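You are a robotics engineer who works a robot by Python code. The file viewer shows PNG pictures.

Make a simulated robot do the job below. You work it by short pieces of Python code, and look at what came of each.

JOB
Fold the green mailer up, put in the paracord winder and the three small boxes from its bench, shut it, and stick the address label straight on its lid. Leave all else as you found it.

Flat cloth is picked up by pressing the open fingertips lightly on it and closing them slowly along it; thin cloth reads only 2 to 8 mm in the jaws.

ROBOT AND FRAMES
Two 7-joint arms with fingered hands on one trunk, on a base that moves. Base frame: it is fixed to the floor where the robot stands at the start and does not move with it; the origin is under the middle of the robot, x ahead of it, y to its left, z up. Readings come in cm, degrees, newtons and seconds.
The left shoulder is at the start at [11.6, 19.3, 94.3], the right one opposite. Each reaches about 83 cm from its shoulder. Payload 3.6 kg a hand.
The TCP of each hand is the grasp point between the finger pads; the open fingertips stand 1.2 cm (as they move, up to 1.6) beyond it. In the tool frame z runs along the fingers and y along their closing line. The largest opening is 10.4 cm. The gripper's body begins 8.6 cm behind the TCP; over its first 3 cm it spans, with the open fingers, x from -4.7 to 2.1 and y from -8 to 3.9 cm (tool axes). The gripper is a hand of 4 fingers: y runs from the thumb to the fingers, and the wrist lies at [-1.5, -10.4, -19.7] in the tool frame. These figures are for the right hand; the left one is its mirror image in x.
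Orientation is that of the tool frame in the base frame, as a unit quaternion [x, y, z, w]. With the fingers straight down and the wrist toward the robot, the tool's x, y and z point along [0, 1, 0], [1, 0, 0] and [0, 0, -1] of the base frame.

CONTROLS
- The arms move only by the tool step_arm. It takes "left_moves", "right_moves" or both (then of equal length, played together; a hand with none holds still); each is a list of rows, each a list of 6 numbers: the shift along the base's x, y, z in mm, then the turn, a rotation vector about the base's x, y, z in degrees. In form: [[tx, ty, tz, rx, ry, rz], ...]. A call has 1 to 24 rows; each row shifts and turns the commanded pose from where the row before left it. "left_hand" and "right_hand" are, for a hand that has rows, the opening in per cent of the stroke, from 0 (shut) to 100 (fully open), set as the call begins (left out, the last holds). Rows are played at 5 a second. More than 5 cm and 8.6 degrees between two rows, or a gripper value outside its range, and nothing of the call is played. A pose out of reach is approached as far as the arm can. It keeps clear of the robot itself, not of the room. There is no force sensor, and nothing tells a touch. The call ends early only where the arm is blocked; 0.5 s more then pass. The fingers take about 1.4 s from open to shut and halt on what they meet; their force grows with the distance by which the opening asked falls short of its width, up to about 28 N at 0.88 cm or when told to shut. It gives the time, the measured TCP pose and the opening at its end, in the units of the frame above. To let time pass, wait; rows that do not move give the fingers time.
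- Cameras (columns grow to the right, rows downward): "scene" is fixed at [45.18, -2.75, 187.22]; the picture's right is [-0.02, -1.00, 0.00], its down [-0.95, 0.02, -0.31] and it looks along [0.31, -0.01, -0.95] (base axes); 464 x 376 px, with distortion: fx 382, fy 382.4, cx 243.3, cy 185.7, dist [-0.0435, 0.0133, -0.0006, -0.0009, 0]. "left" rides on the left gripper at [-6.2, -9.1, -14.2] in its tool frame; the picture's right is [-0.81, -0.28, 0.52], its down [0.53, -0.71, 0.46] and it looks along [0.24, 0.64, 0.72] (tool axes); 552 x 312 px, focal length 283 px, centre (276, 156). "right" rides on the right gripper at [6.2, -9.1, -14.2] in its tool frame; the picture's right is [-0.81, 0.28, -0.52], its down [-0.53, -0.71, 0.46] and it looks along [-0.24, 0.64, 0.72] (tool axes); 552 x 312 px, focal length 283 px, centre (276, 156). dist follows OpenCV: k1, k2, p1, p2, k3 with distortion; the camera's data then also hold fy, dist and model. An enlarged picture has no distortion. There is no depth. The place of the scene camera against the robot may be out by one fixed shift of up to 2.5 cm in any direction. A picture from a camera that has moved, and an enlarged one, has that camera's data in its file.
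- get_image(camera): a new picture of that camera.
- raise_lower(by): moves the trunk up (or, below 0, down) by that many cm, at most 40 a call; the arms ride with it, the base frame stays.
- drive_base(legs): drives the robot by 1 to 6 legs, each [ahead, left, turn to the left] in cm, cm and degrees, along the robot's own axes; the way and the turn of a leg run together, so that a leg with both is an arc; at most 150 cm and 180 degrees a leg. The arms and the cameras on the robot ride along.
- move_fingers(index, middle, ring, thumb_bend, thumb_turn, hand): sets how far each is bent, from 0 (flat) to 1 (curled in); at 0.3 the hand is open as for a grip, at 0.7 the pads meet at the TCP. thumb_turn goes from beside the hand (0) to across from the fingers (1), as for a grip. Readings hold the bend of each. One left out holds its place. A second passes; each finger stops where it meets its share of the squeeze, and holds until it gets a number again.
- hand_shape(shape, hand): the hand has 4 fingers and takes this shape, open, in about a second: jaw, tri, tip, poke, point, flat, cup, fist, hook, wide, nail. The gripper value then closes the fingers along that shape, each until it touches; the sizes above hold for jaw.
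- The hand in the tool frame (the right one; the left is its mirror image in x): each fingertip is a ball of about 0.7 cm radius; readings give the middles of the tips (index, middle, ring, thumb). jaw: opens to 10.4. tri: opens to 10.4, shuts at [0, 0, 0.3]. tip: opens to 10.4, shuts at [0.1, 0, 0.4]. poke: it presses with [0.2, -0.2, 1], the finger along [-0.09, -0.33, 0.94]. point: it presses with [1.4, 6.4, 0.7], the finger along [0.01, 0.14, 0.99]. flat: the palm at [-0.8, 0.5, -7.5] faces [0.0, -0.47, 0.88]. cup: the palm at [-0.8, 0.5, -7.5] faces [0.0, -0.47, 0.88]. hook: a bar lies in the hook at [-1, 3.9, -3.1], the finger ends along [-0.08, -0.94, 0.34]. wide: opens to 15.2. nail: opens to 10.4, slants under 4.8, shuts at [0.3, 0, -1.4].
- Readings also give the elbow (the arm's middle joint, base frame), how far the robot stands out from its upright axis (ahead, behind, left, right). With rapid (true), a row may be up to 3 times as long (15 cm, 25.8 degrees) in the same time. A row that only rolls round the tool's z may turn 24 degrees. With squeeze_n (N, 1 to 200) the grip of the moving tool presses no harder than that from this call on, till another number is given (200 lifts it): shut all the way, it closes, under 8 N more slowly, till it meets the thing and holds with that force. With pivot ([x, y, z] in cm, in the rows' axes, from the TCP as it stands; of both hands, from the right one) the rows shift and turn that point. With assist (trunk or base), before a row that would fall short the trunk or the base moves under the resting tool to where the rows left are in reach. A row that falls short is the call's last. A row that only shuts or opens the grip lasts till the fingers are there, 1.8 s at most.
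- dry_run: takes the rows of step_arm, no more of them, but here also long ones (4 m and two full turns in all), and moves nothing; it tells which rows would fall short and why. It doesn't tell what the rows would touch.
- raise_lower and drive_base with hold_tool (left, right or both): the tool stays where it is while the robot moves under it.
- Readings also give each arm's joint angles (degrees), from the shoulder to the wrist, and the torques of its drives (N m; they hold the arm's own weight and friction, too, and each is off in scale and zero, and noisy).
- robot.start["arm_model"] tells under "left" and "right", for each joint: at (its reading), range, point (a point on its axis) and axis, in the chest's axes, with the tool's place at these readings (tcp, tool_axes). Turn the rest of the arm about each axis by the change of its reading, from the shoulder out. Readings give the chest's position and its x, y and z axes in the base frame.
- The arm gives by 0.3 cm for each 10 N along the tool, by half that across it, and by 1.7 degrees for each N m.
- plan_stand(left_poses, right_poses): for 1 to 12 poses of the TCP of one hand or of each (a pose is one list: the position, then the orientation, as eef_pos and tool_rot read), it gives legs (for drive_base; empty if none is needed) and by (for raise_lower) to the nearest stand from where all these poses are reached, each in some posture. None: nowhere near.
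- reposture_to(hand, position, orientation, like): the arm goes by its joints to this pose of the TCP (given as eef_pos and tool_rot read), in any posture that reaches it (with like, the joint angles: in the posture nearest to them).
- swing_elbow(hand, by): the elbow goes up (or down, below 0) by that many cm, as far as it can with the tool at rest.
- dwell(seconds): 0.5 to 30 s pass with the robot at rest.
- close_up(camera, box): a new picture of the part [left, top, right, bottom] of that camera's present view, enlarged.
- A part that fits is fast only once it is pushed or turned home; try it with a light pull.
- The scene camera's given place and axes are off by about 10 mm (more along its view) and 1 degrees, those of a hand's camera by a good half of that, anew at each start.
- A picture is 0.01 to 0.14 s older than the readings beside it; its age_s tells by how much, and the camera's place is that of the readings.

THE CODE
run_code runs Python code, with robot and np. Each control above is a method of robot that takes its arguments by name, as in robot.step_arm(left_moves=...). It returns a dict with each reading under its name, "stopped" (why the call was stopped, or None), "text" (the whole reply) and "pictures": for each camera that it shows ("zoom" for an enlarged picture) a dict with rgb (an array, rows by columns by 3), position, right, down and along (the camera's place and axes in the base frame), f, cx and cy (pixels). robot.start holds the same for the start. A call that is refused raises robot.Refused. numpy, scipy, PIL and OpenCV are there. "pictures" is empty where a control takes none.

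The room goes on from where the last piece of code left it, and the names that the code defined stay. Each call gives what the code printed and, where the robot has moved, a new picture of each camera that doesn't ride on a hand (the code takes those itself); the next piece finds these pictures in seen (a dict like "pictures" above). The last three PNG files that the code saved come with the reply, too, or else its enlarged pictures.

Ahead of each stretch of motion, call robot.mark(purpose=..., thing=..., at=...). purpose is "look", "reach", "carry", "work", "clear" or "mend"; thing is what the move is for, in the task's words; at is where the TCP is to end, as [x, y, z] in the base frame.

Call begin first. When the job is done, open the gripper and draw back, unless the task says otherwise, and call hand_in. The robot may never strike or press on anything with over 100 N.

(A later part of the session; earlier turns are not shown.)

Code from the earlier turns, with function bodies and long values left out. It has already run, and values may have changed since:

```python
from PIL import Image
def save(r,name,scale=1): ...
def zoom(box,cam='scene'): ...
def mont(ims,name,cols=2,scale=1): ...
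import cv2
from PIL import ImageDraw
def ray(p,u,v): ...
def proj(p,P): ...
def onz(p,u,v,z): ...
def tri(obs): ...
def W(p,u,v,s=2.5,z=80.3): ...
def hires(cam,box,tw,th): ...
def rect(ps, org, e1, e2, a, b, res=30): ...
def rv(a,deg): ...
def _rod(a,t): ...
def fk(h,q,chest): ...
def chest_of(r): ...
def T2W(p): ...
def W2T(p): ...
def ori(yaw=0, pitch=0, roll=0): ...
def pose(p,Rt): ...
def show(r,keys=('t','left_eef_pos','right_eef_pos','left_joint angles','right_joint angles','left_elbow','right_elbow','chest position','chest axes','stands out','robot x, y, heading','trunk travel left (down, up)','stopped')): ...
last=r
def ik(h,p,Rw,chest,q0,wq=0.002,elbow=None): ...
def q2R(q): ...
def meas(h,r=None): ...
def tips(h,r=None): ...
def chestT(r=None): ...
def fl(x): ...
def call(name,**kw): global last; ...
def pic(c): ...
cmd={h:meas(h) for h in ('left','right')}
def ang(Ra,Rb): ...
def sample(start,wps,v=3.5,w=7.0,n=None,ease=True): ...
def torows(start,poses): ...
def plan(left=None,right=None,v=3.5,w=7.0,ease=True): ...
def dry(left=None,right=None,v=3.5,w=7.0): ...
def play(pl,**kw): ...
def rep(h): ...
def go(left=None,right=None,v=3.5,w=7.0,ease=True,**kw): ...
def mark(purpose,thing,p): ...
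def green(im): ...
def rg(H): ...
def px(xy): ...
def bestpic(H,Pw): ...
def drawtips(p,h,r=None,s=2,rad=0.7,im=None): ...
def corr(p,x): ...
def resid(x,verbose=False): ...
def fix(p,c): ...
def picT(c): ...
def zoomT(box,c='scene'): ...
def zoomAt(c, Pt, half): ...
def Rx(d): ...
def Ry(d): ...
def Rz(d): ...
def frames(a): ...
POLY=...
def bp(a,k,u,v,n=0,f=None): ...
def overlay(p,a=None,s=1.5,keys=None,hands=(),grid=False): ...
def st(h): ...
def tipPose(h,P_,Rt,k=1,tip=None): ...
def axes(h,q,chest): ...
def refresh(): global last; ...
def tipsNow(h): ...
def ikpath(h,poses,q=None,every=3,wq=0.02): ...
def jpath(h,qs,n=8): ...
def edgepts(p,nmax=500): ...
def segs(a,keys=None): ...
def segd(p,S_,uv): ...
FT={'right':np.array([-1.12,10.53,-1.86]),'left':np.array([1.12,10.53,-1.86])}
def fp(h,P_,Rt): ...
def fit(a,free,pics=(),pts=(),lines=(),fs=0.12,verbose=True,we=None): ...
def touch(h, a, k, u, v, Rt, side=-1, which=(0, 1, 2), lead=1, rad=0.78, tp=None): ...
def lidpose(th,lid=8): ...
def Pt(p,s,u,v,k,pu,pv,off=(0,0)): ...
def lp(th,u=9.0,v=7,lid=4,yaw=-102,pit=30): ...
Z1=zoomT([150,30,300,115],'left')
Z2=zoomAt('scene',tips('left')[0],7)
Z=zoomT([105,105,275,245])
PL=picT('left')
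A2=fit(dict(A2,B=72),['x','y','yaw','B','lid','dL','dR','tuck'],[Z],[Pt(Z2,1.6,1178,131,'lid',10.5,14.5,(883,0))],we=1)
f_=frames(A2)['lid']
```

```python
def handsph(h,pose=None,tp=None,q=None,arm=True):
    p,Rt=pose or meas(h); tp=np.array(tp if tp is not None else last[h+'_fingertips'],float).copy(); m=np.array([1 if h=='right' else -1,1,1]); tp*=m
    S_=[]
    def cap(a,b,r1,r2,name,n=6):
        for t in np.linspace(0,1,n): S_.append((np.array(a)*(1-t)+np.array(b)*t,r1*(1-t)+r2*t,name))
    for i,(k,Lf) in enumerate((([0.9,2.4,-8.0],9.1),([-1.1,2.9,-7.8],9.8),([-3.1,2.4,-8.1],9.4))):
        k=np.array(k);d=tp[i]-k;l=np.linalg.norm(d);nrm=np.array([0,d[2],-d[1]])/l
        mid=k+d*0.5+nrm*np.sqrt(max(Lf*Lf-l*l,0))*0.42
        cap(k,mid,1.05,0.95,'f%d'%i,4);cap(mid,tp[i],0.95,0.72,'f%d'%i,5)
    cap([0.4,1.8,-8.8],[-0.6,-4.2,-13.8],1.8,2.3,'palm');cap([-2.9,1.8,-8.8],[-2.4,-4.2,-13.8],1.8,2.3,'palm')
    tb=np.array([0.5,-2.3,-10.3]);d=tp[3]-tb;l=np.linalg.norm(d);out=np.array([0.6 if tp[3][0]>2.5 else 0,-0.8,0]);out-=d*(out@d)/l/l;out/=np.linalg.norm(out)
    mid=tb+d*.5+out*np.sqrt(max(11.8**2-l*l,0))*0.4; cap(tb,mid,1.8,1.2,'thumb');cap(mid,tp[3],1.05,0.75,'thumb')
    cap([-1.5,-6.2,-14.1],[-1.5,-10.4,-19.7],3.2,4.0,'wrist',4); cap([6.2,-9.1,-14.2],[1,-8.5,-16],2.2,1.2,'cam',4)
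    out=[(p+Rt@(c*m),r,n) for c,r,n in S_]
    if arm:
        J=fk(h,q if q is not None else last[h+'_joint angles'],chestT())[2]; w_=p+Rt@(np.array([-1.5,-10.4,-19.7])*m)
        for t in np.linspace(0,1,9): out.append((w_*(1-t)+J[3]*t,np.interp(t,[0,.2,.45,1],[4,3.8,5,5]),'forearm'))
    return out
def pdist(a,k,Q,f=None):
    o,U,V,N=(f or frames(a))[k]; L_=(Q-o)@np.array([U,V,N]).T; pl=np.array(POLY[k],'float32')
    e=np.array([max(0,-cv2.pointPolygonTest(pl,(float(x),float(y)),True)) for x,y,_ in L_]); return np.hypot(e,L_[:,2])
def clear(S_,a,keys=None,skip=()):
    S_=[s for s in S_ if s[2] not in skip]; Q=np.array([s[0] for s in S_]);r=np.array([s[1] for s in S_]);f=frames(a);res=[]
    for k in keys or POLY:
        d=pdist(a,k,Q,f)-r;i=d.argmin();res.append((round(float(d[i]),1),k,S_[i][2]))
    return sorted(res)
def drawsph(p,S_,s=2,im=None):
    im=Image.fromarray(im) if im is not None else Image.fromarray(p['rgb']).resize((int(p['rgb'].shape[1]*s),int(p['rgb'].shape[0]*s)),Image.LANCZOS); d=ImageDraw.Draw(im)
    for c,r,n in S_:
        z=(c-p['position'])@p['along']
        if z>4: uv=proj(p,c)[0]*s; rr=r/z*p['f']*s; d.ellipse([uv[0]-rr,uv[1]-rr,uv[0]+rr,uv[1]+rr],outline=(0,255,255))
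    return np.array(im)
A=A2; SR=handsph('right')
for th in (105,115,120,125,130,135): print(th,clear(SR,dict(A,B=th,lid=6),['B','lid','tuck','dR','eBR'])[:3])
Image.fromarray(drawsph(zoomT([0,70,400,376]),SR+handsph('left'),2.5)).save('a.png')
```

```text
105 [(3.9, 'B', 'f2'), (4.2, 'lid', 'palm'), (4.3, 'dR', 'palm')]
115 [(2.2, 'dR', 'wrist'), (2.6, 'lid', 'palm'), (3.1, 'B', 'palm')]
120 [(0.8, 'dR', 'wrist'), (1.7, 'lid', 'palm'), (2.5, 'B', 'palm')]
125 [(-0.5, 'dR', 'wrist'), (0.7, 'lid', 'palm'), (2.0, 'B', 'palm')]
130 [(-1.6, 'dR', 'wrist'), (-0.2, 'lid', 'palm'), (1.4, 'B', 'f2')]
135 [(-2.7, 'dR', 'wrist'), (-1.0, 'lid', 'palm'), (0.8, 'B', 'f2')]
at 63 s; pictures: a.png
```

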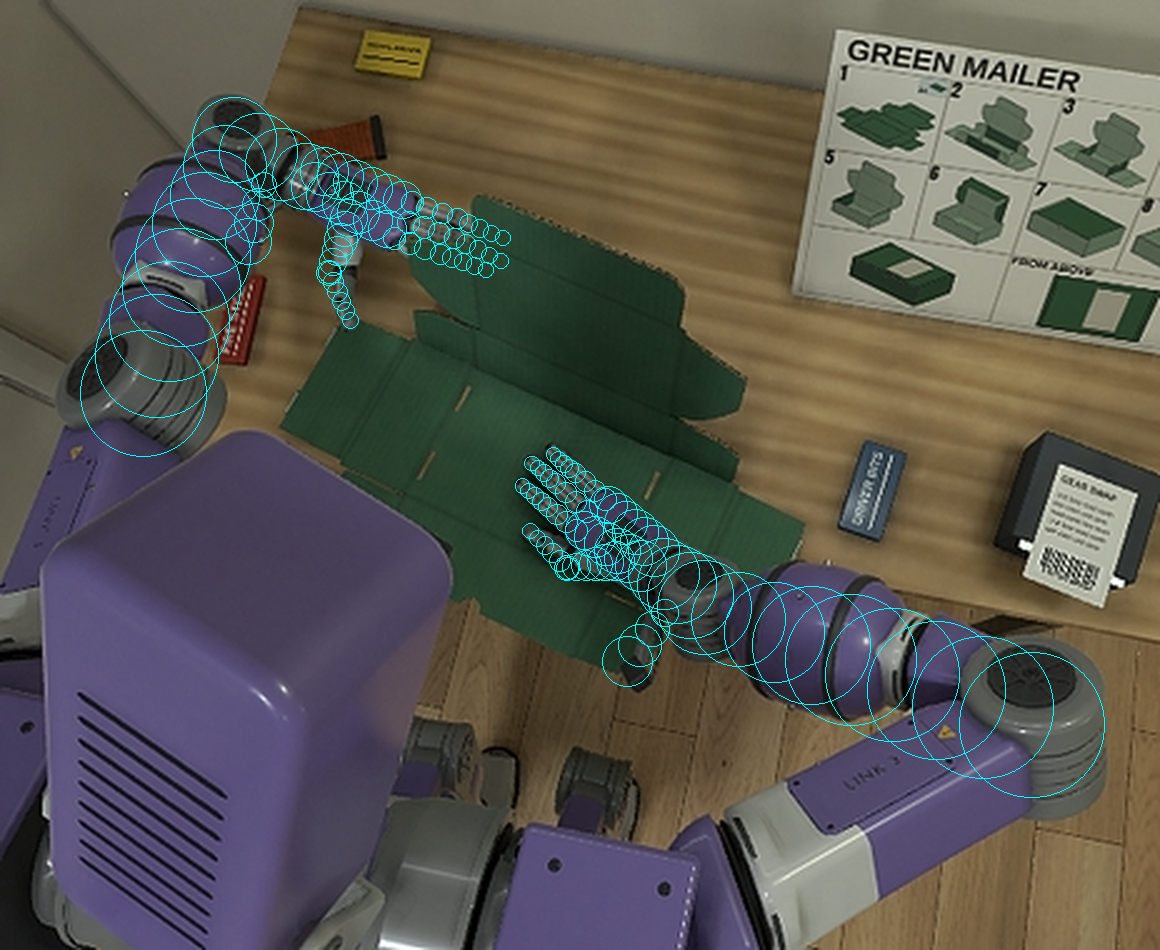

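```python
cT=chestT()
for yaw,pit,X in ((45,18,-14),(40,20,-14),(35,22,-14),(30,24,-14)):
    ps=fp('right',[X,-0.5,0.6],ori(yaw,pit)); q,e,a=ik('right',ps[0],ps[1],cT,last['right_joint angles'],wq=0.02)
    S_=handsph('right',ps,q=q); print(yaw,pit,q.round(),round(e,1),'base',clear(S_,A,['base','F','eFR','oR'],skip=('f0','f1','f2'))[:2])
    for th in (130,140,150): print('   ',th,clear(S_,dict(A,B=th,lid=6),['B','lid','tuck','dR','eBR'])[:3])
```

```text
45 18 [  83.   59. -115.  134.  -27.  -42.   84.] 0.1 base [(0.9, 'F', 'thumb'), (0.9, 'base', 'thumb')]
    130 [(3.8, 'lid', 'f2'), (3.9, 'B', 'f2'), (4.0, 'dR', 'palm')]
    140 [(1.2, 'dR', 'wrist'), (1.7, 'lid', 'palm'), (2.7, 'B', 'f2')]
    150 [(-1.9, 'dR', 'palm'), (-0.6, 'lid', 'palm'), (1.5, 'B', 'f2')]
40 20 [  79.   56. -116.  134.  -33.  -50.   89.] 0.1 base [(0.6, 'F', 'thumb'), (0.7, 'base', 'thumb')]
    130 [(4.1, 'B', 'f2'), (4.3, 'lid', 'f2'), (4.9, 'dR', 'palm')]
    140 [(2.5, 'dR', 'palm'), (2.6, 'lid', 'palm'), (3.1, 'B', 'f2')]
    150 [(-0.7, 'dR', 'palm'), (0.1, 'lid', 'palm'), (1.8, 'B', 'f2')]
35 22 [  76.   52. -116.  133.  -37.  -59.   92.] 0.1 base [(0.3, 'F', 'thumb'), (0.5, 'base', 'thumb')]
    130 [(4.3, 'B', 'f2'), (4.6, 'lid', 'f2'), (5.9, 'dR', 'palm')]
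    140 [(3.2, 'lid', 'f2'), (3.3, 'B', 'f2'), (3.6, 'dR', 'palm')]
    150 [(0.5, 'dR', 'palm'), (0.9, 'lid', 'palm'), (1.9, 'tuck', 'palm')]
30 24 [  72.   48. -115.  132.  -40.  -67.   95.] 0.1 base [(-0.1, 'F', 'thumb'), (0.4, 'base', 'thumb')]
    130 [(4.4, 'B', 'f2'), (4.8, 'lid', 'f2'), (6.8, 'dR', 'palm')]
    140 [(3.5, 'B', 'f2'), (3.6, 'lid', 'f2'), (4.6, 'dR', 'palm')]
    150 [(1.7, 'dR', 'palm'), (1.7, 'lid', 'palm'), (2.3, 'B', 'f2')]
at 63 s; pictures: none, as the robot has not moved
```

```python
RH=ori(42,16)
tl_=np.array([[-1.16,9.65,-2.47],[1.14,10.61,-1.92],[3.31,9.79,-2.39],[-9.57,0.66,-6.87]])
def lp(th,u=9.0,v=6.5,lid=4,yaw=-100,pit=30): return touch('left',dict(A,B=th,lid=lid),'lid',u,v,ori(yaw,pit),rad=0.8,tp=tl_)
lw=[lp(85),lp(100,pit=28),lp(112,pit=27),lp(125,pit=27,v=6),lp(137,pit=28,v=5.5)]
for w_,th in zip(lw,(85,100,112,125,137)): print(th,clear(handsph('left',w_,tl_,arm=False),dict(A,B=th,lid=4,dL=7),skip=('f0',))[:3])
rw=[fp('right',[-13.0,-0.5,0.55],ori(56,9)),fp('right',[-13.8,-0.5,0.55],RH),fp('right',[-13.8,-0.5,0.0],RH)+(0.5,)]
dry(right=rw); dry(left=lw)
mark('work','green mailer: fold the back wall up',lw[-1][0])
r=go(right=rw); st('right')
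r=go(left=lw,v=2.2); st('left')
Z=zoomT([85,105,285,285]); PL=picT('left')
A1=fit(dict(A,B=137,lid=4),['x','y','yaw','B','lid','dL'],[Z])
mont([overlay(PL,A1,1.5,hands=['left']),overlay(Z,A1,1.8,hands=['left','right'])],'a.png')
```

```text
85 [(1.8, 'dL', 'palm'), (2.3, 'lid', 'f1'), (6.5, 'B', 'f1')]
100 [(2.0, 'dL', 'palm'), (2.3, 'lid', 'f1'), (6.5, 'B', 'f1')]
112 [(2.2, 'dL', 'palm'), (2.2, 'lid', 'f1'), (6.4, 'B', 'f1')]
125 [(1.9, 'lid', 'f1'), (2.0, 'dL', 'f1'), (5.6, 'B', 'f2')]
137 [(1.5, 'lid', 'f1'), (1.7, 'dL', 'f1'), (4.6, 'B', 'f2')]
dry 5 rows: every row is in reach
right fingertips at the last pose, as now bent (base frame): [[67.7, 16.0, 80.3], [69.7, 14.6, 80.1], [70.1, 12.3, 80.4], [62.5, 16.4, 81.4]]
dry 7 rows: every row is in reach
left fingertips at the last pose, as now bent (base frame): [[70.2, 24.8, 90.9], [72.7, 22.6, 90.5], [75.1, 22.6, 90.5], [67.1, 37.0, 90.1]]
right t 64.4 at [-21.49  -5.99  -4.57] err [0.2  0.1  0.12] rot err [ 0.6 -1.  -0.3] w 9.6 q [78.7, 57.1, -111.5, 134.1, -25.2, -47.1, 82.3]
right bend [0.0, 0.0, 0.0, 0.7, 0.0] tips [[1.13, 9.62, -2.5], [-1.39, 10.75, -1.99], [-3.29, 9.93, -2.55], [3.91, 5.68, -4.58]] tq [2.93, 3.58, 2.12, 3.19, 0.72, 0.43, 0.0] 
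 tipsT [[-15.95, 0.49, 0.66], [-13.35, -0.58, 0.51], [-12.8, -2.62, 0.81], [-21.07, -0.35, 1.47]]
left t 67.1 at [-12.03  16.63   3.34] err [-0.07  0.27 -0.15] rot err [-0.2 -0.   0.4] w 11.95 q [70.9, 58.4, -59.6, 88.8, 134.6, -70.0, -94.7]
left bend [0.03, 0.0, 0.0, 0.39, 0.1] tips [[-0.51, 9.37, -2.23], [1.08, 10.57, -2.0], [3.31, 9.79, -2.39], [-9.57, 0.66, -6.87]] tq [8.14, 8.39, 8.49, 2.63, 0.74, -0.51, -0.02] 
 tipsT [[-13.75, 9.61, 9.73], [-12.37, 8.19, 10.09], [-10.03, 8.68, 10.07], [-21.04, 20.85, 9.7]]
{'x': -14.52, 'y': -1.0, 'yaw': -11.48, 'B': 110.16, 'lid': 42.32, 'dL': 6.93} median res 0.05 n 300
at 67 s; pictures: scene, a.png
```

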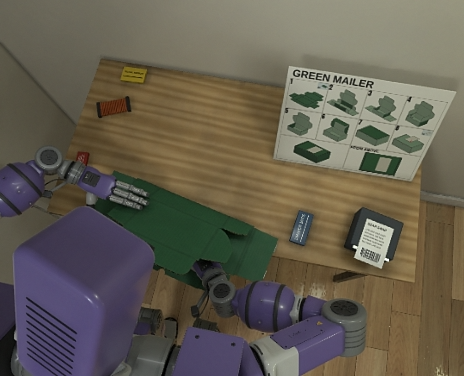

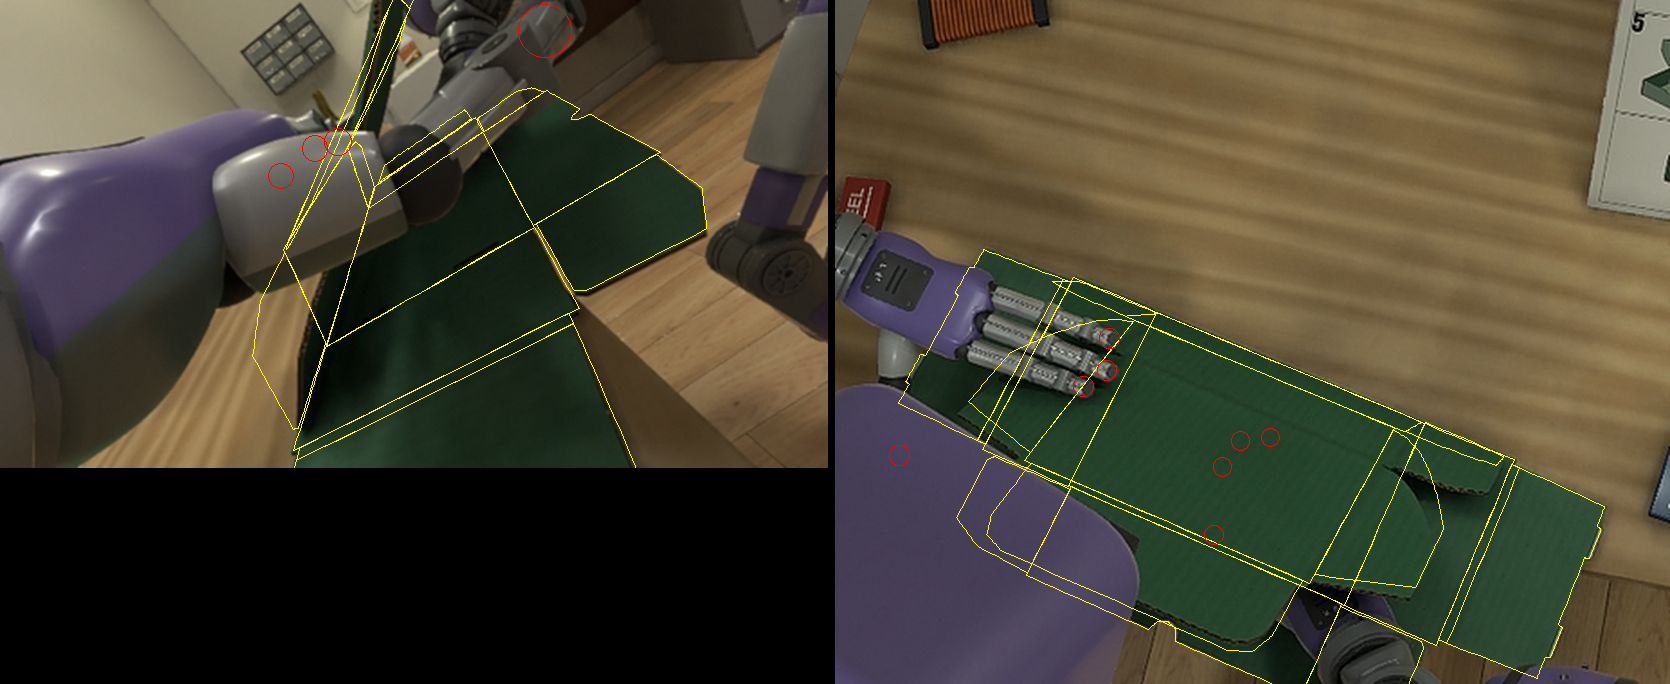

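```python
o_=(835,0)
pts=[Pt(Z,1.8,1387,467,'B',-11.28,7.2,o_),Pt(Z,1.8,1490,487,'eBR',5.45,6.9,o_),Pt(Z,1.8,1306,585,'lid',-10.5,14.5,o_),Pt(Z,1.8,1411,598,'dR',11.55,6.35,o_)]
A1=fit(dict(A1,B=133,lid=4),['x','y','yaw','B','lid'],[Z],pts)
A=dict(A1,lid=0)
lw=[lp(125,pit=27,v=6),lp(110,pit=27),lp(95,u=10),lp(80,u=12,lid=0,yaw=-96),lp(74,u=15,lid=0,yaw=-90),lp(74,u=20,lid=0,yaw=-80)]
r=dry(left=lw)
mark('clear','green mailer, lid',lw[-1][0])
r=go(left=lw,v=2.5)
```

```text
{'x': -14.5, 'y': -1.03, 'yaw': -11.42, 'B': 133.08, 'lid': 5.12} median res 0.02 n 308
dry 8 rows: every row is in reach
left fingertips at the last pose, as now bent (base frame): [[87.8, 28.1, 92.5], [89.9, 26.9, 92.6], [92.1, 27.7, 92.6], [79.7, 38.5, 91.8]]
left t 69.8 at [ 0.65 23.76  5.45] err [-0.34  0.13  0.1 ] rot err [ 0.2  0.1 -0.1] w 11.68 q [78.3, 50.1, -54.0, 59.5, 135.8, -74.1, -93.9]
at 70 s; pictures: scene
```

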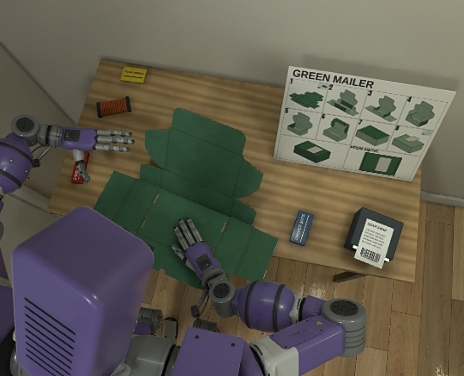

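```python
Z=zoomT([85,105,285,285]); PL=picT('left'); PR=picT('right')
A2=fit(dict(A,B=90,lid=0),['x','y','yaw','B','lid','dL'],[Z,PL])
mont([overlay(PL,A2,1.5,hands=['left']),overlay(PR,A2,1.5,hands=['right']),overlay(Z,A2,1.8,hands=['left','right'])],'a.png')
```

```text
{'x': -14.51, 'y': -1.09, 'yaw': -11.49, 'B': 56.12, 'lid': -0.21, 'dL': 5.21} median res 0.036 n 590
at 70 s; pictures: a.png
```

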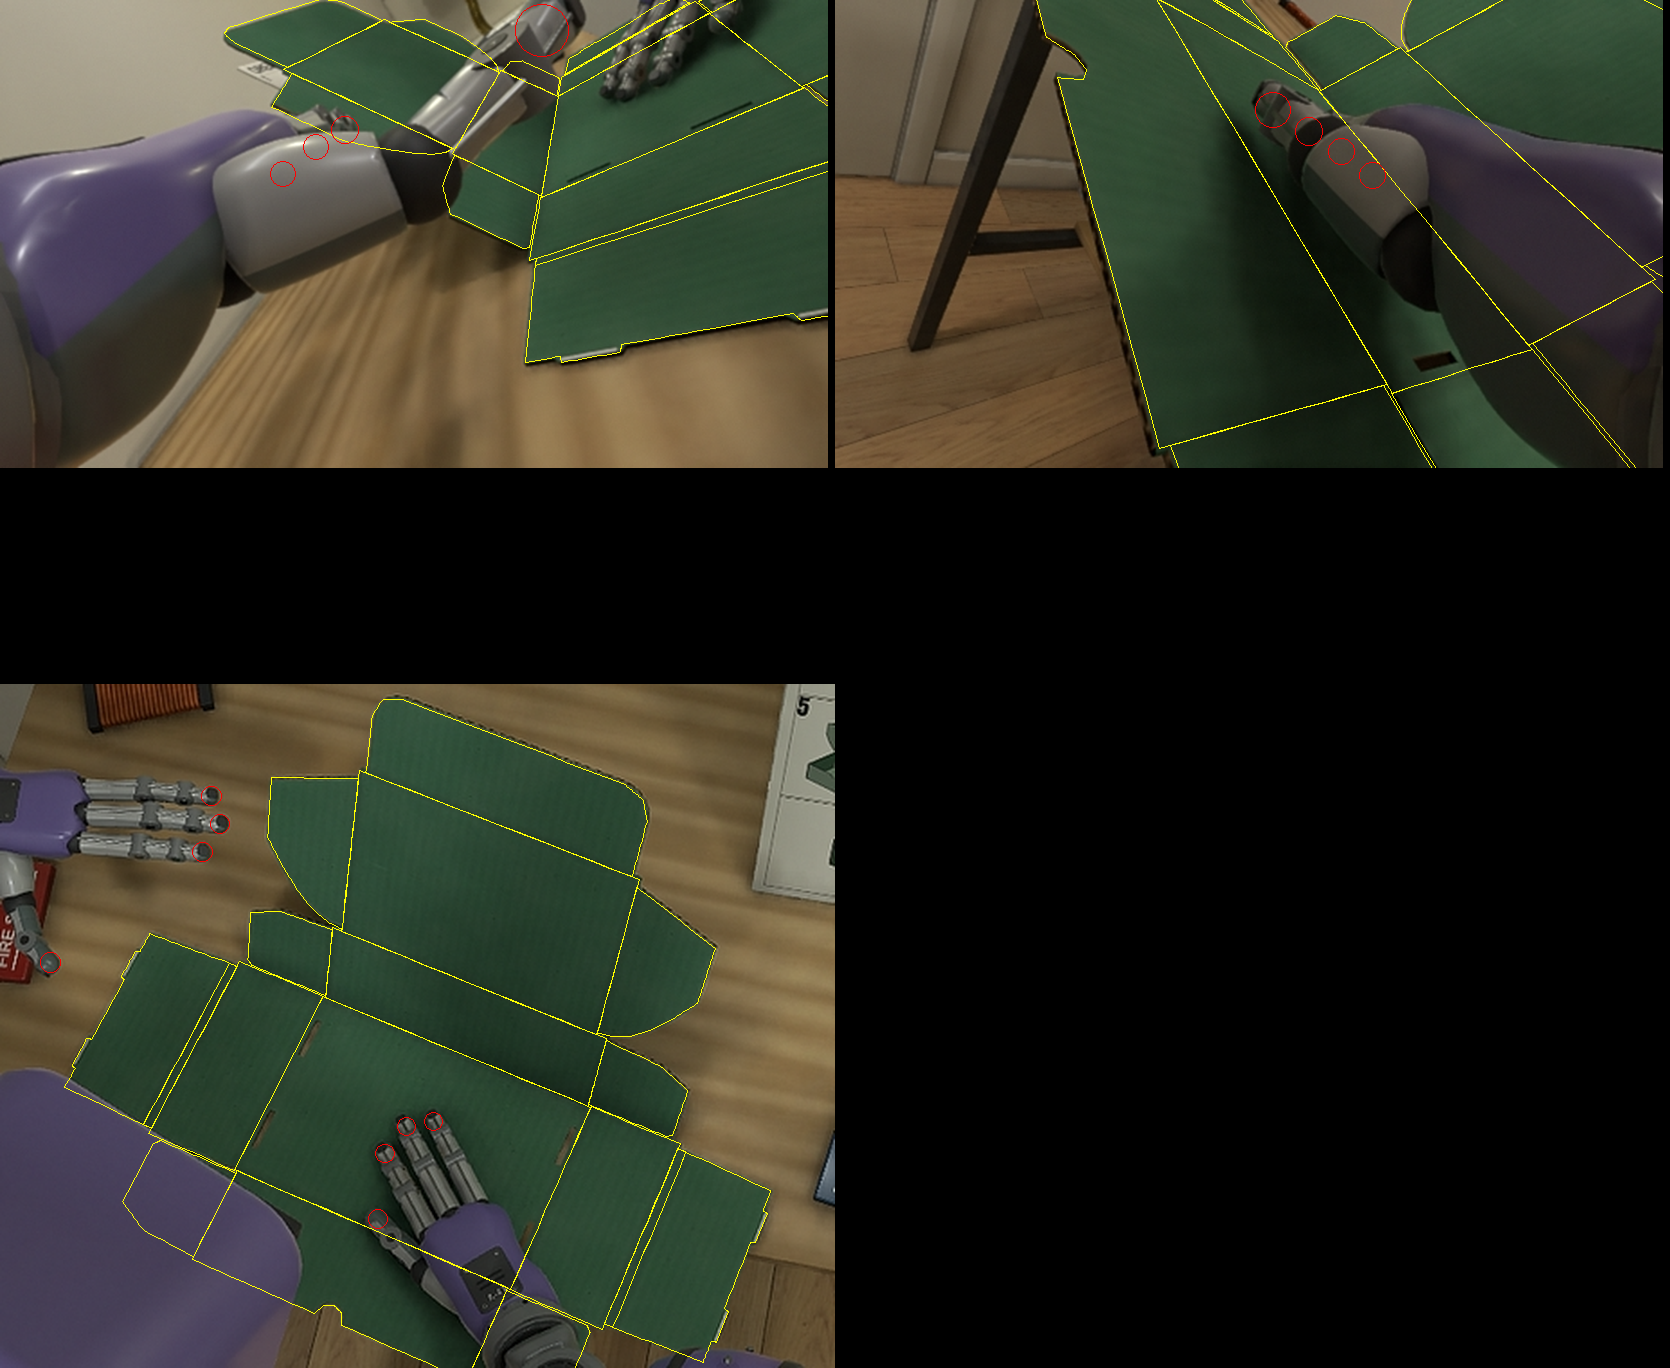

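```python
A=A2
def B2T(p,a=None): a=a or A; return np.array([a['x'],a['y'],0])+Rz(a['yaw'])@np.array(p,float)
def tp_(h,P_,Rt,k): return tipPose(h,P_,Rt,tip={'right':[[1.2,9.6,-2.45],[-1.12,10.55,-1.88],[-3.29,9.77,-2.38]],'left':[[-1.16,9.65,-2.47],[1.14,10.61,-1.92],[3.31,9.79,-2.39]]}[h][k])
RQ=ori(40,8)
c0=B2T([7.2,-9.3,1.45])
rw=[(cmd['right'][0]+[0,0,1.3],None),tp_('right',B2T([5,-9,1.6]),RQ,2),tp_('right',c0,RQ,2),tp_('right',c0+[5.3,1.2,0],RQ,2)+(1.3,)]
r=dry(right=rw)
mark('mend','green mailer: push it square on the bench',rw[-1][0])
r=go(right=rw,v=3); st('right')
Z=zoomT([85,85,285,265]); PL=picT('left')
A2=fit(dict(A,x=-11.3,y=-0.3,yaw=-1),['x','y','yaw','B','lid','dL'],[Z,PL])
mont([overlay(PL,A2,1.5,hands=['left']),overlay(Z,A2,1.8,hands=['left','right'])],'a.png')
```

```text
dry 9 rows: every row is in reach
right fingertips at the last pose, as now bent (base frame): [[74.8, 6.7, 81.3], [76.8, 5.1, 81.0], [77.1, 2.9, 81.4], [69.9, 7.3, 83.2]]
right t 72.3 at [-13.21 -13.97  -2.38] err [ 0.07 -0.05 -0.11] rot err [-0.1  0.  -0.1] w 0.02 q [100.9, 64.8, -115.1, 126.5, 10.8, -31.3, 64.9]
right bend [0.0, 0.0, 0.0, 0.7, 0.0] tips [[1.11, 9.47, -2.2], [-1.09, 10.6, -1.89], [-3.28, 9.86, -2.46], [3.91, 5.68, -4.58]] tq [7.26, 2.77, 7.37, 2.95, -0.15, 0.57, 0.02] 
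 tipsT [[-6.96, -7.3, 1.11], [-4.66, -8.24, 0.95], [-3.87, -10.44, 1.42], [-11.89, -7.77, 2.94]]
{'x': -11.59, 'y': -2.17, 'yaw': 0.2, 'B': 49.69, 'lid': -0.69, 'dL': 6.14} median res 0.037 n 542
at 72 s; pictures: scene, a.png
```

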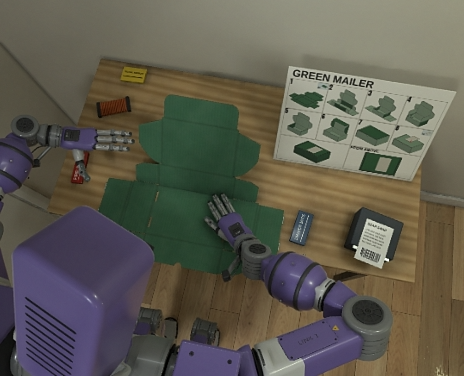

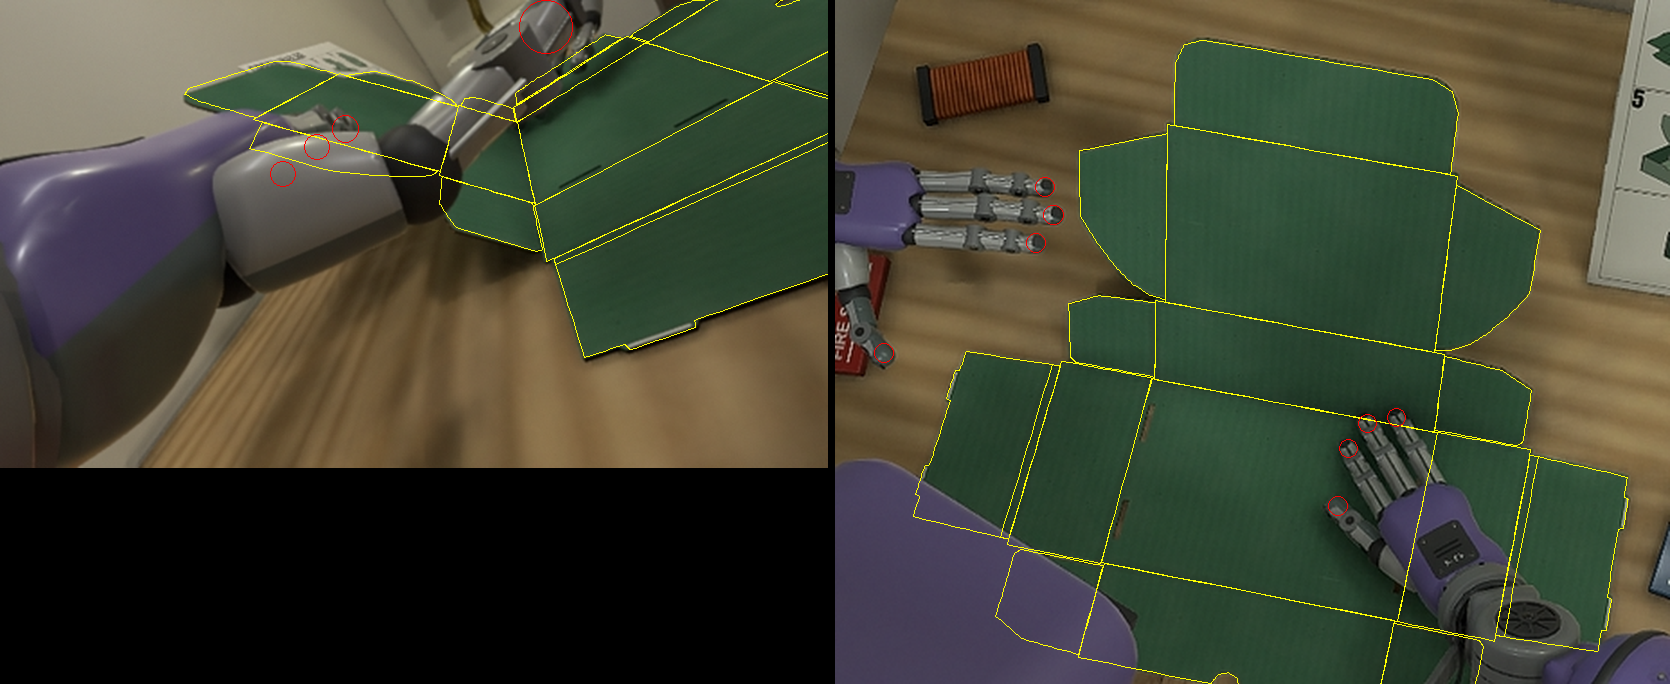

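```python
A=A2
RH=ori(52,8)
ph=B2T([1.5,-22.6,0])
rw=[(cmd['right'][0]+[-2,-2,2],None),fp('right',ph+[0,0,2.5],RH),fp('right',ph+[0,0,-0.1],RH)+(0.9,)]
lw=[lp(40,u=18,v=5.5,lid=0,yaw=-76,pit=27),lp(41,u=10,v=5,lid=0,yaw=-80,pit=29)]
for w_ in lw: print((w_[0]+w_[1]@FT['left']).round(1),'cam',(w_[0]+w_[1]@[-6.2,-9.1,-14.2]).round(1),clear(handsph('left',w_,tl_,arm=False),A)[:3])
def lq(th):
    return lp(th,u=8.8,v=np.interp(th,[50,130,150,165,175],[5,5,2.5,-0.5,-1.5]),lid=np.interp(th,[50,130,160,175],[2,5,4,2]),yaw=np.interp(th,[50,70,90,175],[-82,-90,-95,-92]),pit=np.interp(th,[50,130,150,175],[31,27,20,12]))
arc=[lq(t) for t in (55,70,85,100,115,130,145,160)]
for w_,th in zip(arc+[lq(174)],(55,70,85,100,115,130,145,160,174)): print(th,(w_[0]+w_[1]@FT['left']).round(1),clear(handsph('left',w_,tl_,arm=False),dict(A,B=th,lid=4),skip=('f0','f1','f2'))[:2],clear(handsph('right',rw[-1],arm=False),dict(A,B=th,lid=4),['lid','dR','eBR','tuck'])[:1])
r=dry(left=lw+arc); r=dry(right=rw)
```

```text
[ 7.1 15.9  6.2] cam [-5.6 36.6  8.3] [(3.6, 'dL', 'f0'), (4.6, 'eBL', 'f0'), (5.4, 'iL', 'thumb')]
[6.6 7.9 6.1] cam [-4.6 29.5  7.4] [(1.0, 'dL', 'f0'), (1.6, 'lid', 'f0'), (2.8, 'eBL', 'f0')]
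Traceback (most recent call last):
  File "code58", line 11, in <module>
    for w_,th in zip(arc+[lq(174)],(55,70,85,100,115,130,145,160,174)): print(th,(w_[0]+w_[1]@FT['left']).round(1),clear(handsph('left',w_,tl_,arm=False),dict(A,B=th,lid=4),skip=('f0','f1','f2'))[:2],clear(handsph('right',rw[-1],arm=False),dict(A,B=th,lid=4),['lid','dR','eBR','tuck'])[:1])
                                                                                                                                                                                                              ~~~~~~~^^^^^^^^^^^^^^^^^^^^^^^^^^
  File "code52", line 3, in handsph
    p,Rt=pose or meas(h); tp=np.array(tp if tp is not None else last[h+'_fingertips'],float).copy(); m=np.array([1 if h=='right' else -1,1,1]); tp*=m
    ^^^^
ValueError: too many values to unpack (expected 2)
at 72 s; pictures: none, as the robot has not moved
```

```python
for w_,th in zip(arc+[lq(174)],(55,70,85,100,115,130,145,160,174)): print(th,(w_[0]+w_[1]@FT['left']).round(1),clear(handsph('left',w_,tl_,arm=False),dict(A,B=th,lid=4),skip=('f0','f1','f2'))[:2],clear(handsph('right',rw[-1][:2],arm=False),dict(A,B=th,lid=4),['lid','dR','eBR','tuck'])[:1])
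r=dry(left=lw+arc); r=dry(right=rw)
ikpath('left',sample(cmd['left'],lw+arc))
```

```text
55 [5.  6.7 8.5] [(1.6, 'dL', 'palm'), (4.7, 'eBL', 'palm')] [(7.0, 'eBR', 'f1')]
70 [ 2.6  6.7 10.6] [(1.8, 'dL', 'palm'), (6.0, 'eBL', 'palm')] [(6.8, 'eBR', 'f1')]
85 [-0.4  6.7 12. ] [(2.5, 'dL', 'palm'), (6.8, 'eBL', 'palm')] [(6.7, 'eBR', 'f1')]
100 [-3.8  6.7 12.6] [(2.9, 'dL', 'palm'), (7.2, 'eBL', 'palm')] [(6.6, 'eBR', 'f1')]
115 [-7.3  6.7 12.2] [(3.0, 'dL', 'palm'), (7.4, 'eBL', 'palm')] [(6.2, 'eBR', 'f1')]
130 [-10.7   6.7  10.7] [(3.1, 'dL', 'palm'), (6.8, 'eBL', 'palm')] [(5.6, 'eBR', 'f1')]
145 [-11.8   6.7   7.2] [(3.4, 'dL', 'thumb'), (5.5, 'eBL', 'palm')] [(4.9, 'eBR', 'f1')]
160 [-11.1   6.7   3.7] [(2.8, 'dL', 'thumb'), (4.2, 'eBL', 'palm')] [(4.1, 'eBR', 'f1')]
174 [-9.9  6.7  1.4] [(3.6, 'iL', 'thumb'), (3.7, 'oL', 'thumb')] [(3.7, 'eBR', 'f1')]
dry 13 rows: every row is in reach
left fingertips at the last pose, as now bent (base frame): [[71.8, 22.8, 84.2], [73.6, 21.2, 84.1], [76.0, 21.5, 84.2], [66.2, 34.6, 85.9]]
dry 10 rows: every row is in reach
right fingertips at the last pose, as now bent (base frame): [[65.9, -8.8, 80.1], [68.2, -9.8, 79.9], [68.9, -12.1, 80.3], [60.9, -9.2, 82.0]]
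   0 [ 1.8 23.7  3.9] [ 79.  48. -54.  56. 135. -74. -95.] 0.0 0.0 elbow [-28.  41.  23.]
   3 [ 4.  18.7 -0.5] [ 79.  38. -55.  47. 130. -71. -98.] 0.0 0.0 elbow [-26.  36.  21.]
   6 [ 0.4 15.   4.4] [ 81.  40. -55.  59. 129. -77. -93.] 0.0 0.0 elbow [-26.  37.  22.]
   9 [-9.  15.2  5.1] [ 70.  56. -54.  89. 130. -67. -86.] 0.0 0.0 elbow [-33.  44.  22.]
   12 [-11.8  16.3  -1.1] [ 66.  59. -58.  95. 119. -59. -83.] 0.0 0.0 elbow [-35.  44.  22.]
at 72 s; pictures: scene
```

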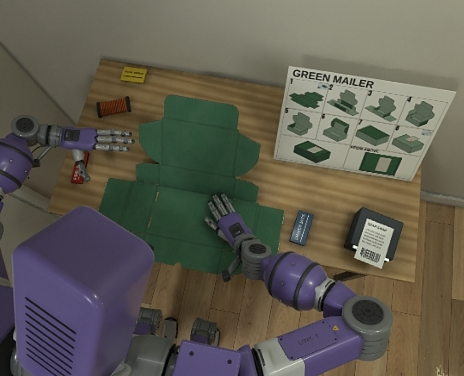

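```python
mark('reach','green mailer: hold the right flap, get behind the lid',lw[-1][0])
r=go(lw,rw); st('right')
Z=zoomT([85,85,285,265]); A2=fit(A,['x','y','yaw','B'],[Z]); print(tips('left'))
mark('work','green mailer: crease the back wall right over',arc[-1][0])
r=go(left=arc,v=2.6); st('left')
Z=zoomT([85,125,295,305]); PL=picT('left')
A1=fit(dict(A,B=158,lid=4),['x','y','yaw','B','lid'],[Z])
mont([overlay(PL,A1,1.5,hands=['left']),overlay(picT('right'),A1,1.5,hands=['left','right']),overlay(Z,A1,1.8,hands=['left','right'])],'a.png')
```

```text
left t 75.0 at [ 3.93 16.22 -0.47] err [-0.14  0.3   0.14] rot err [ 0.1 -0.3 -0. ] w 11.68 q [79.4, 36.1, -56.7, 48.7, 131.1, -68.8, -97.4]
right t 75.0 at [-17.08 -32.01  -3.38] err [0.08 0.08 0.03] rot err [ 0.8 -0.7 -0.4] w 0.02 q [122.8, 89.2, -137.7, 109.4, 143.6, -18.7, -88.0]
right bend [0.0, 0.0, 0.0, 0.7, 0.0] tips [[1.07, 9.66, -2.36], [-1.11, 10.81, -2.19], [-3.31, 9.95, -2.5], [3.91, 5.68, -4.58]] tq [2.22, -1.02, 5.08, 1.76, 0.02, -0.28, -0.08] 
 tipsT [[-12.22, -24.16, 0.47], [-9.79, -24.6, 0.48], [-8.63, -26.67, 0.65], [-17.11, -25.75, 2.03]]
{'x': -11.64, 'y': -2.2, 'yaw': 0.48, 'B': 49.27} median res 0.064 n 300
[[ 4.07  8.89  6.27]
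 [ 6.4   8.24  6.4 ]
 [ 8.44  9.49  6.38]
 [-6.   17.26  5.81]]
left t 77.7 at [-11.81  16.34  -1.  ] err [-0.02  0.07  0.13] rot err [-0.3  0.3 -0. ] w 11.92 q [68.9, 59.2, -61.9, 94.9, 121.0, -57.7, -83.6]
left bend [0.03, 0.0, 0.0, 0.39, 0.1] tips [[-0.69, 9.31, -2.09], [1.08, 10.57, -2.0], [3.31, 9.79, -2.39], [-9.57, 0.66, -6.87]] tq [6.82, 9.3, 6.91, 3.33, -0.04, -0.65, -0.09] 
 tipsT [[-12.84, 8.1, 3.74], [-11.12, 6.79, 4.01], [-8.86, 7.55, 4.15], [-21.27, 18.15, 5.81]]
{'x': -17.45, 'y': -3.25, 'yaw': 15.38, 'B': 105.6, 'lid': 62.38} median res 0.041 n 300
at 79 s; pictures: scene, a.png
```

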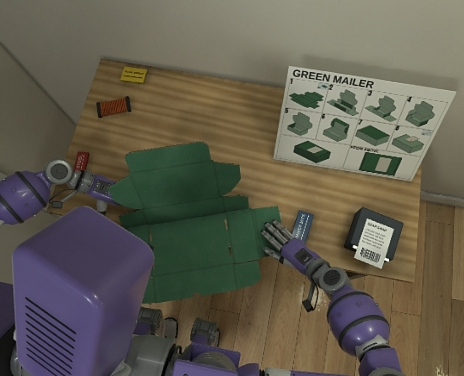

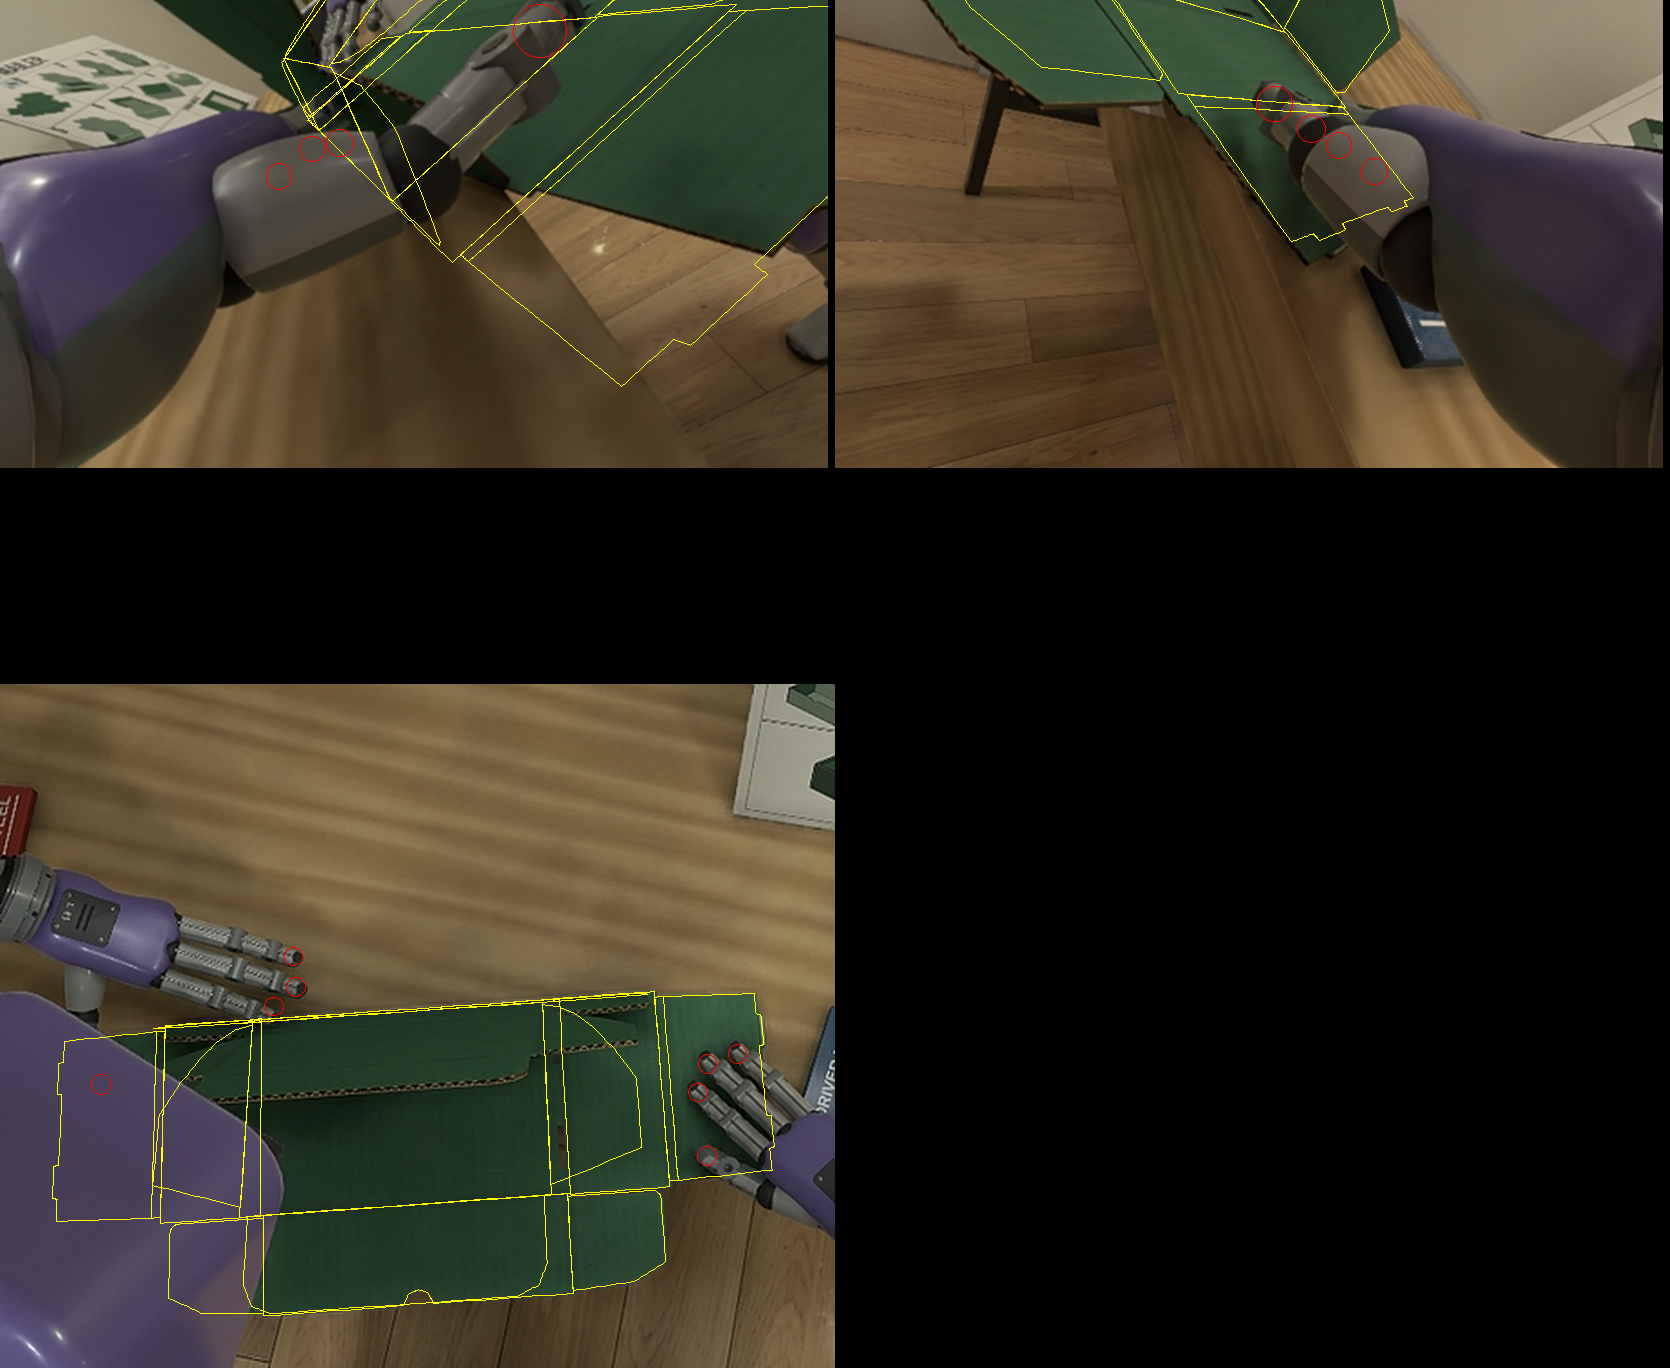

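```python
Z=zoomT([85,115,305,315]); PL=picT('left'); PR=picT('right')
A1=fit(dict(A,x=-19,y=-4,yaw=20,B=55,lid=0),['x','y','yaw','B','lid','dL'],[Z])
mont([overlay(PL,A1,1.5,hands=['left']),overlay(PR,A1,1.5,hands=['right'])],'a.png')
Image.fromarray(overlay(Z,A1,2.3,hands=['left','right'])).save('b.png')
print(tipsNow('left'),tipsNow('right'))
```

```text
{'x': -19.33, 'y': -4.11, 'yaw': 20.45, 'B': 52.44, 'lid': -28.0, 'dL': 78.99} median res 0.083 n 300
[[-12.66   8.15   3.6 ]
 [-11.34   6.81   3.9 ]
 [ -9.06   7.62   4.1 ]
 [-21.47  18.29   5.7 ]] [[-12.39 -24.05   0.2 ]
 [ -9.98 -24.75  -0.2 ]
 [ -8.74 -26.62   0.1 ]
 [-17.16 -25.62   1.8 ]]
at 79 s; pictures: scene, a.png, b.png
```

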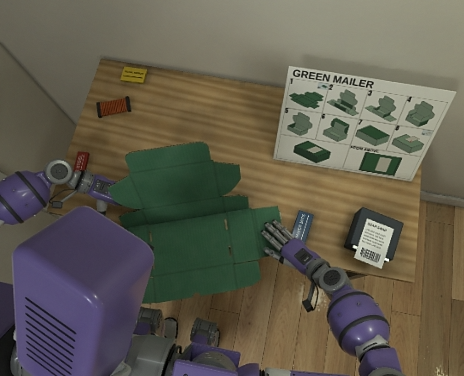

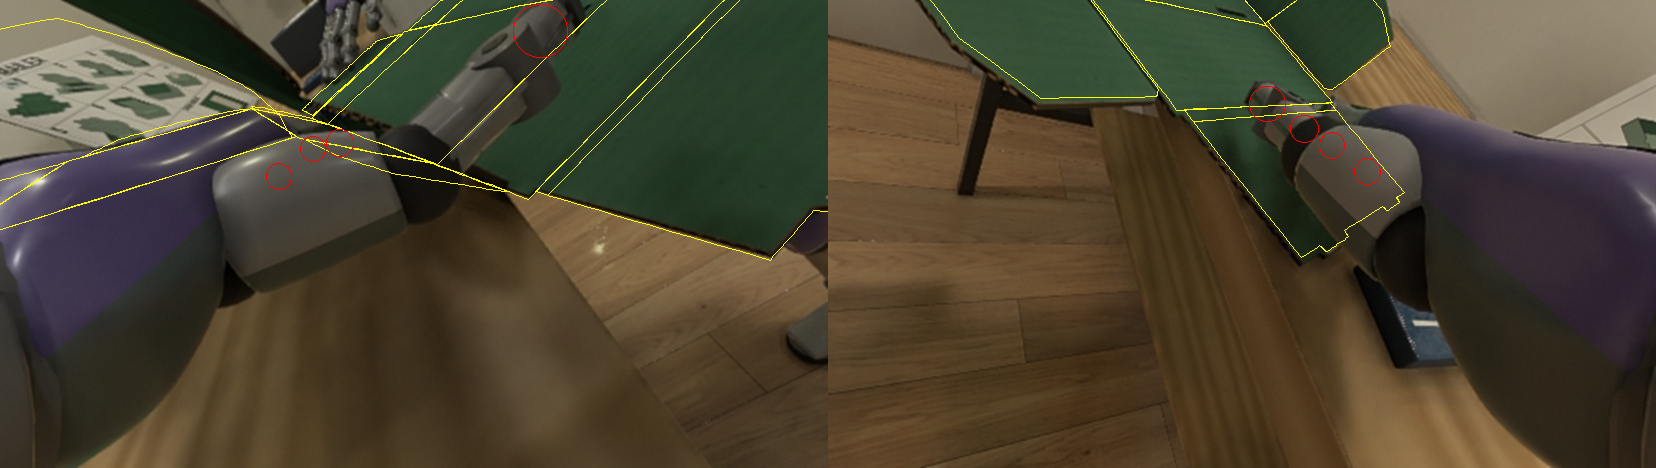

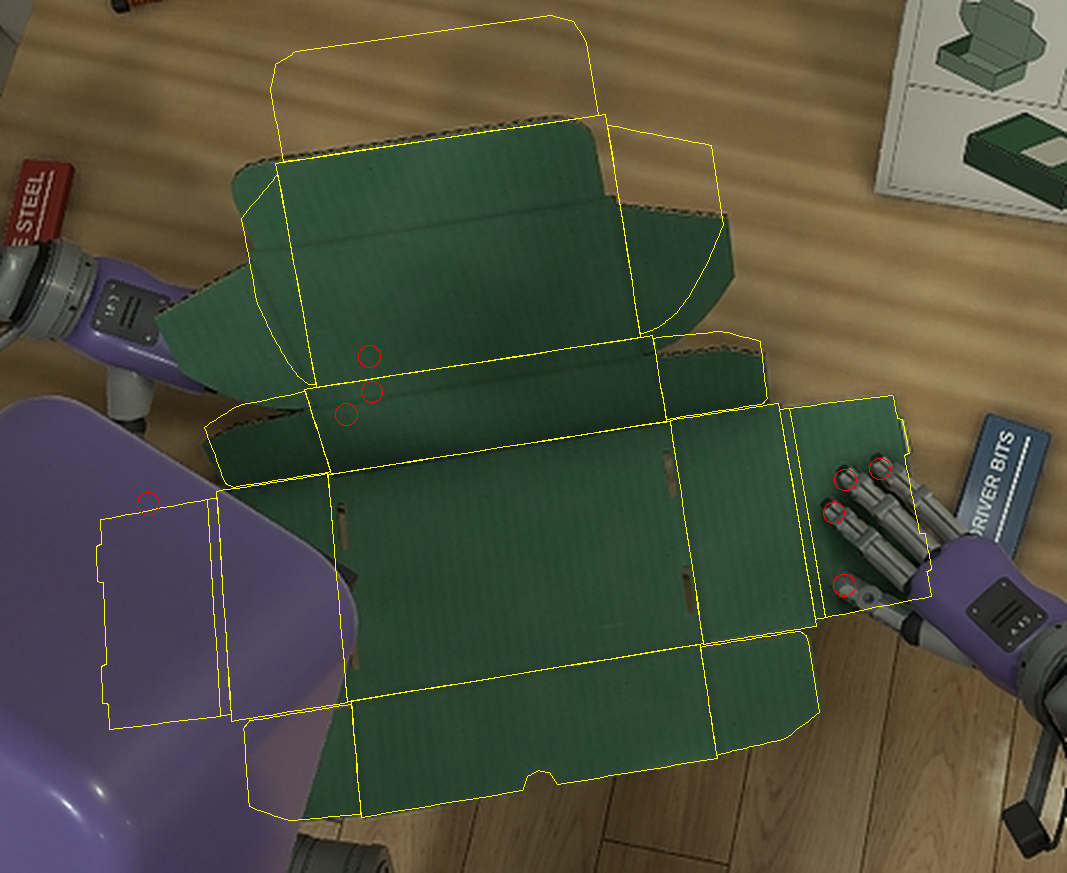

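```python
A=fit(dict(A1,B=68,lid=0,dL=6),['x','y','yaw','B'],[Z])
def rotA(a,c,d):
    p=np.array(c)+Rz(d)[:2,:2]@(np.array([a['x'],a['y']])-c); return dict(a,x=p[0],y=p[1],yaw=a['yaw']+d)
c_=np.array([-10.1,-24.96]); LQ=ori(-45,8)
lw=[fp('left',B2T([13.2,9.5,4]),ori(-90,20)),fp('left',B2T([13,20.8,4.2]),ori(-78,18)),fp('left',B2T([4,20,4.2]),ori(-55,12)),tp_('left',B2T([5,11,2.2]),LQ,2),tp_('left',B2T([7.1,9.3,1.6]),LQ,2)]
for w_ in lw: print(clear(handsph('left',w_,tl_,arm=False),dict(A,B=54))[:3])
push=[tp_('left',B2T([7.35,9.3,1.6],rotA(A,c_,-d)),LQ,2)+(1.6,) for d in (5,10,15,20)]
r=dry(left=lw+push)
if 'every row is in reach' in r['text']:
    mark('mend','green mailer: turn it back onto the bench',push[-1][0])
    r=go(left=lw+push,v=3)
    Z=zoomT([85,85,295,285]); A2=fit(dict(rotA(A,c_,-20),B=54),['x','y','yaw','B','lid','dL'],[Z])
    Image.fromarray(overlay(Z,A2,2.0,hands=['left','right'])).save('b.png')
```

```text
{'x': -19.37, 'y': -4.07, 'yaw': 20.59, 'B': 67.11} median res 0.067 n 300
[(-0.0, 'B', 'f0'), (-0.0, 'eBL', 'f0'), (1.0, 'dL', 'f0')]
[(2.8, 'eBL', 'f1'), (5.2, 'iL', 'f0'), (5.7, 'oL', 'f0')]
[(3.5, 'iL', 'f1'), (3.5, 'sL', 'f1'), (3.6, 'oL', 'f1')]
[(1.1, 'base', 'f1'), (1.5, 'oL', 'f2'), (2.5, 'B', 'f2')]
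[(0.5, 'B', 'f2'), (0.5, 'base', 'f1'), (1.5, 'eBL', 'f2')]
dry 21 rows: left hand would fall short: row 11, 12 (row 11: joint 4, 5 at its end (1 is at the shoulder); short by 2.1 cm and 2.0 degrees; another posture of the arm reaches the last pose; with assist the robot looks for a place from which the rows are in reach)
left fingertips at the last pose, as now bent (base frame): [[77.0, 18.7, 81.5], [78.9, 18.3, 81.6], [80.3, 20.2, 81.9], [64.2, 21.5, 85.0]]
at 79 s; pictures: scene
```

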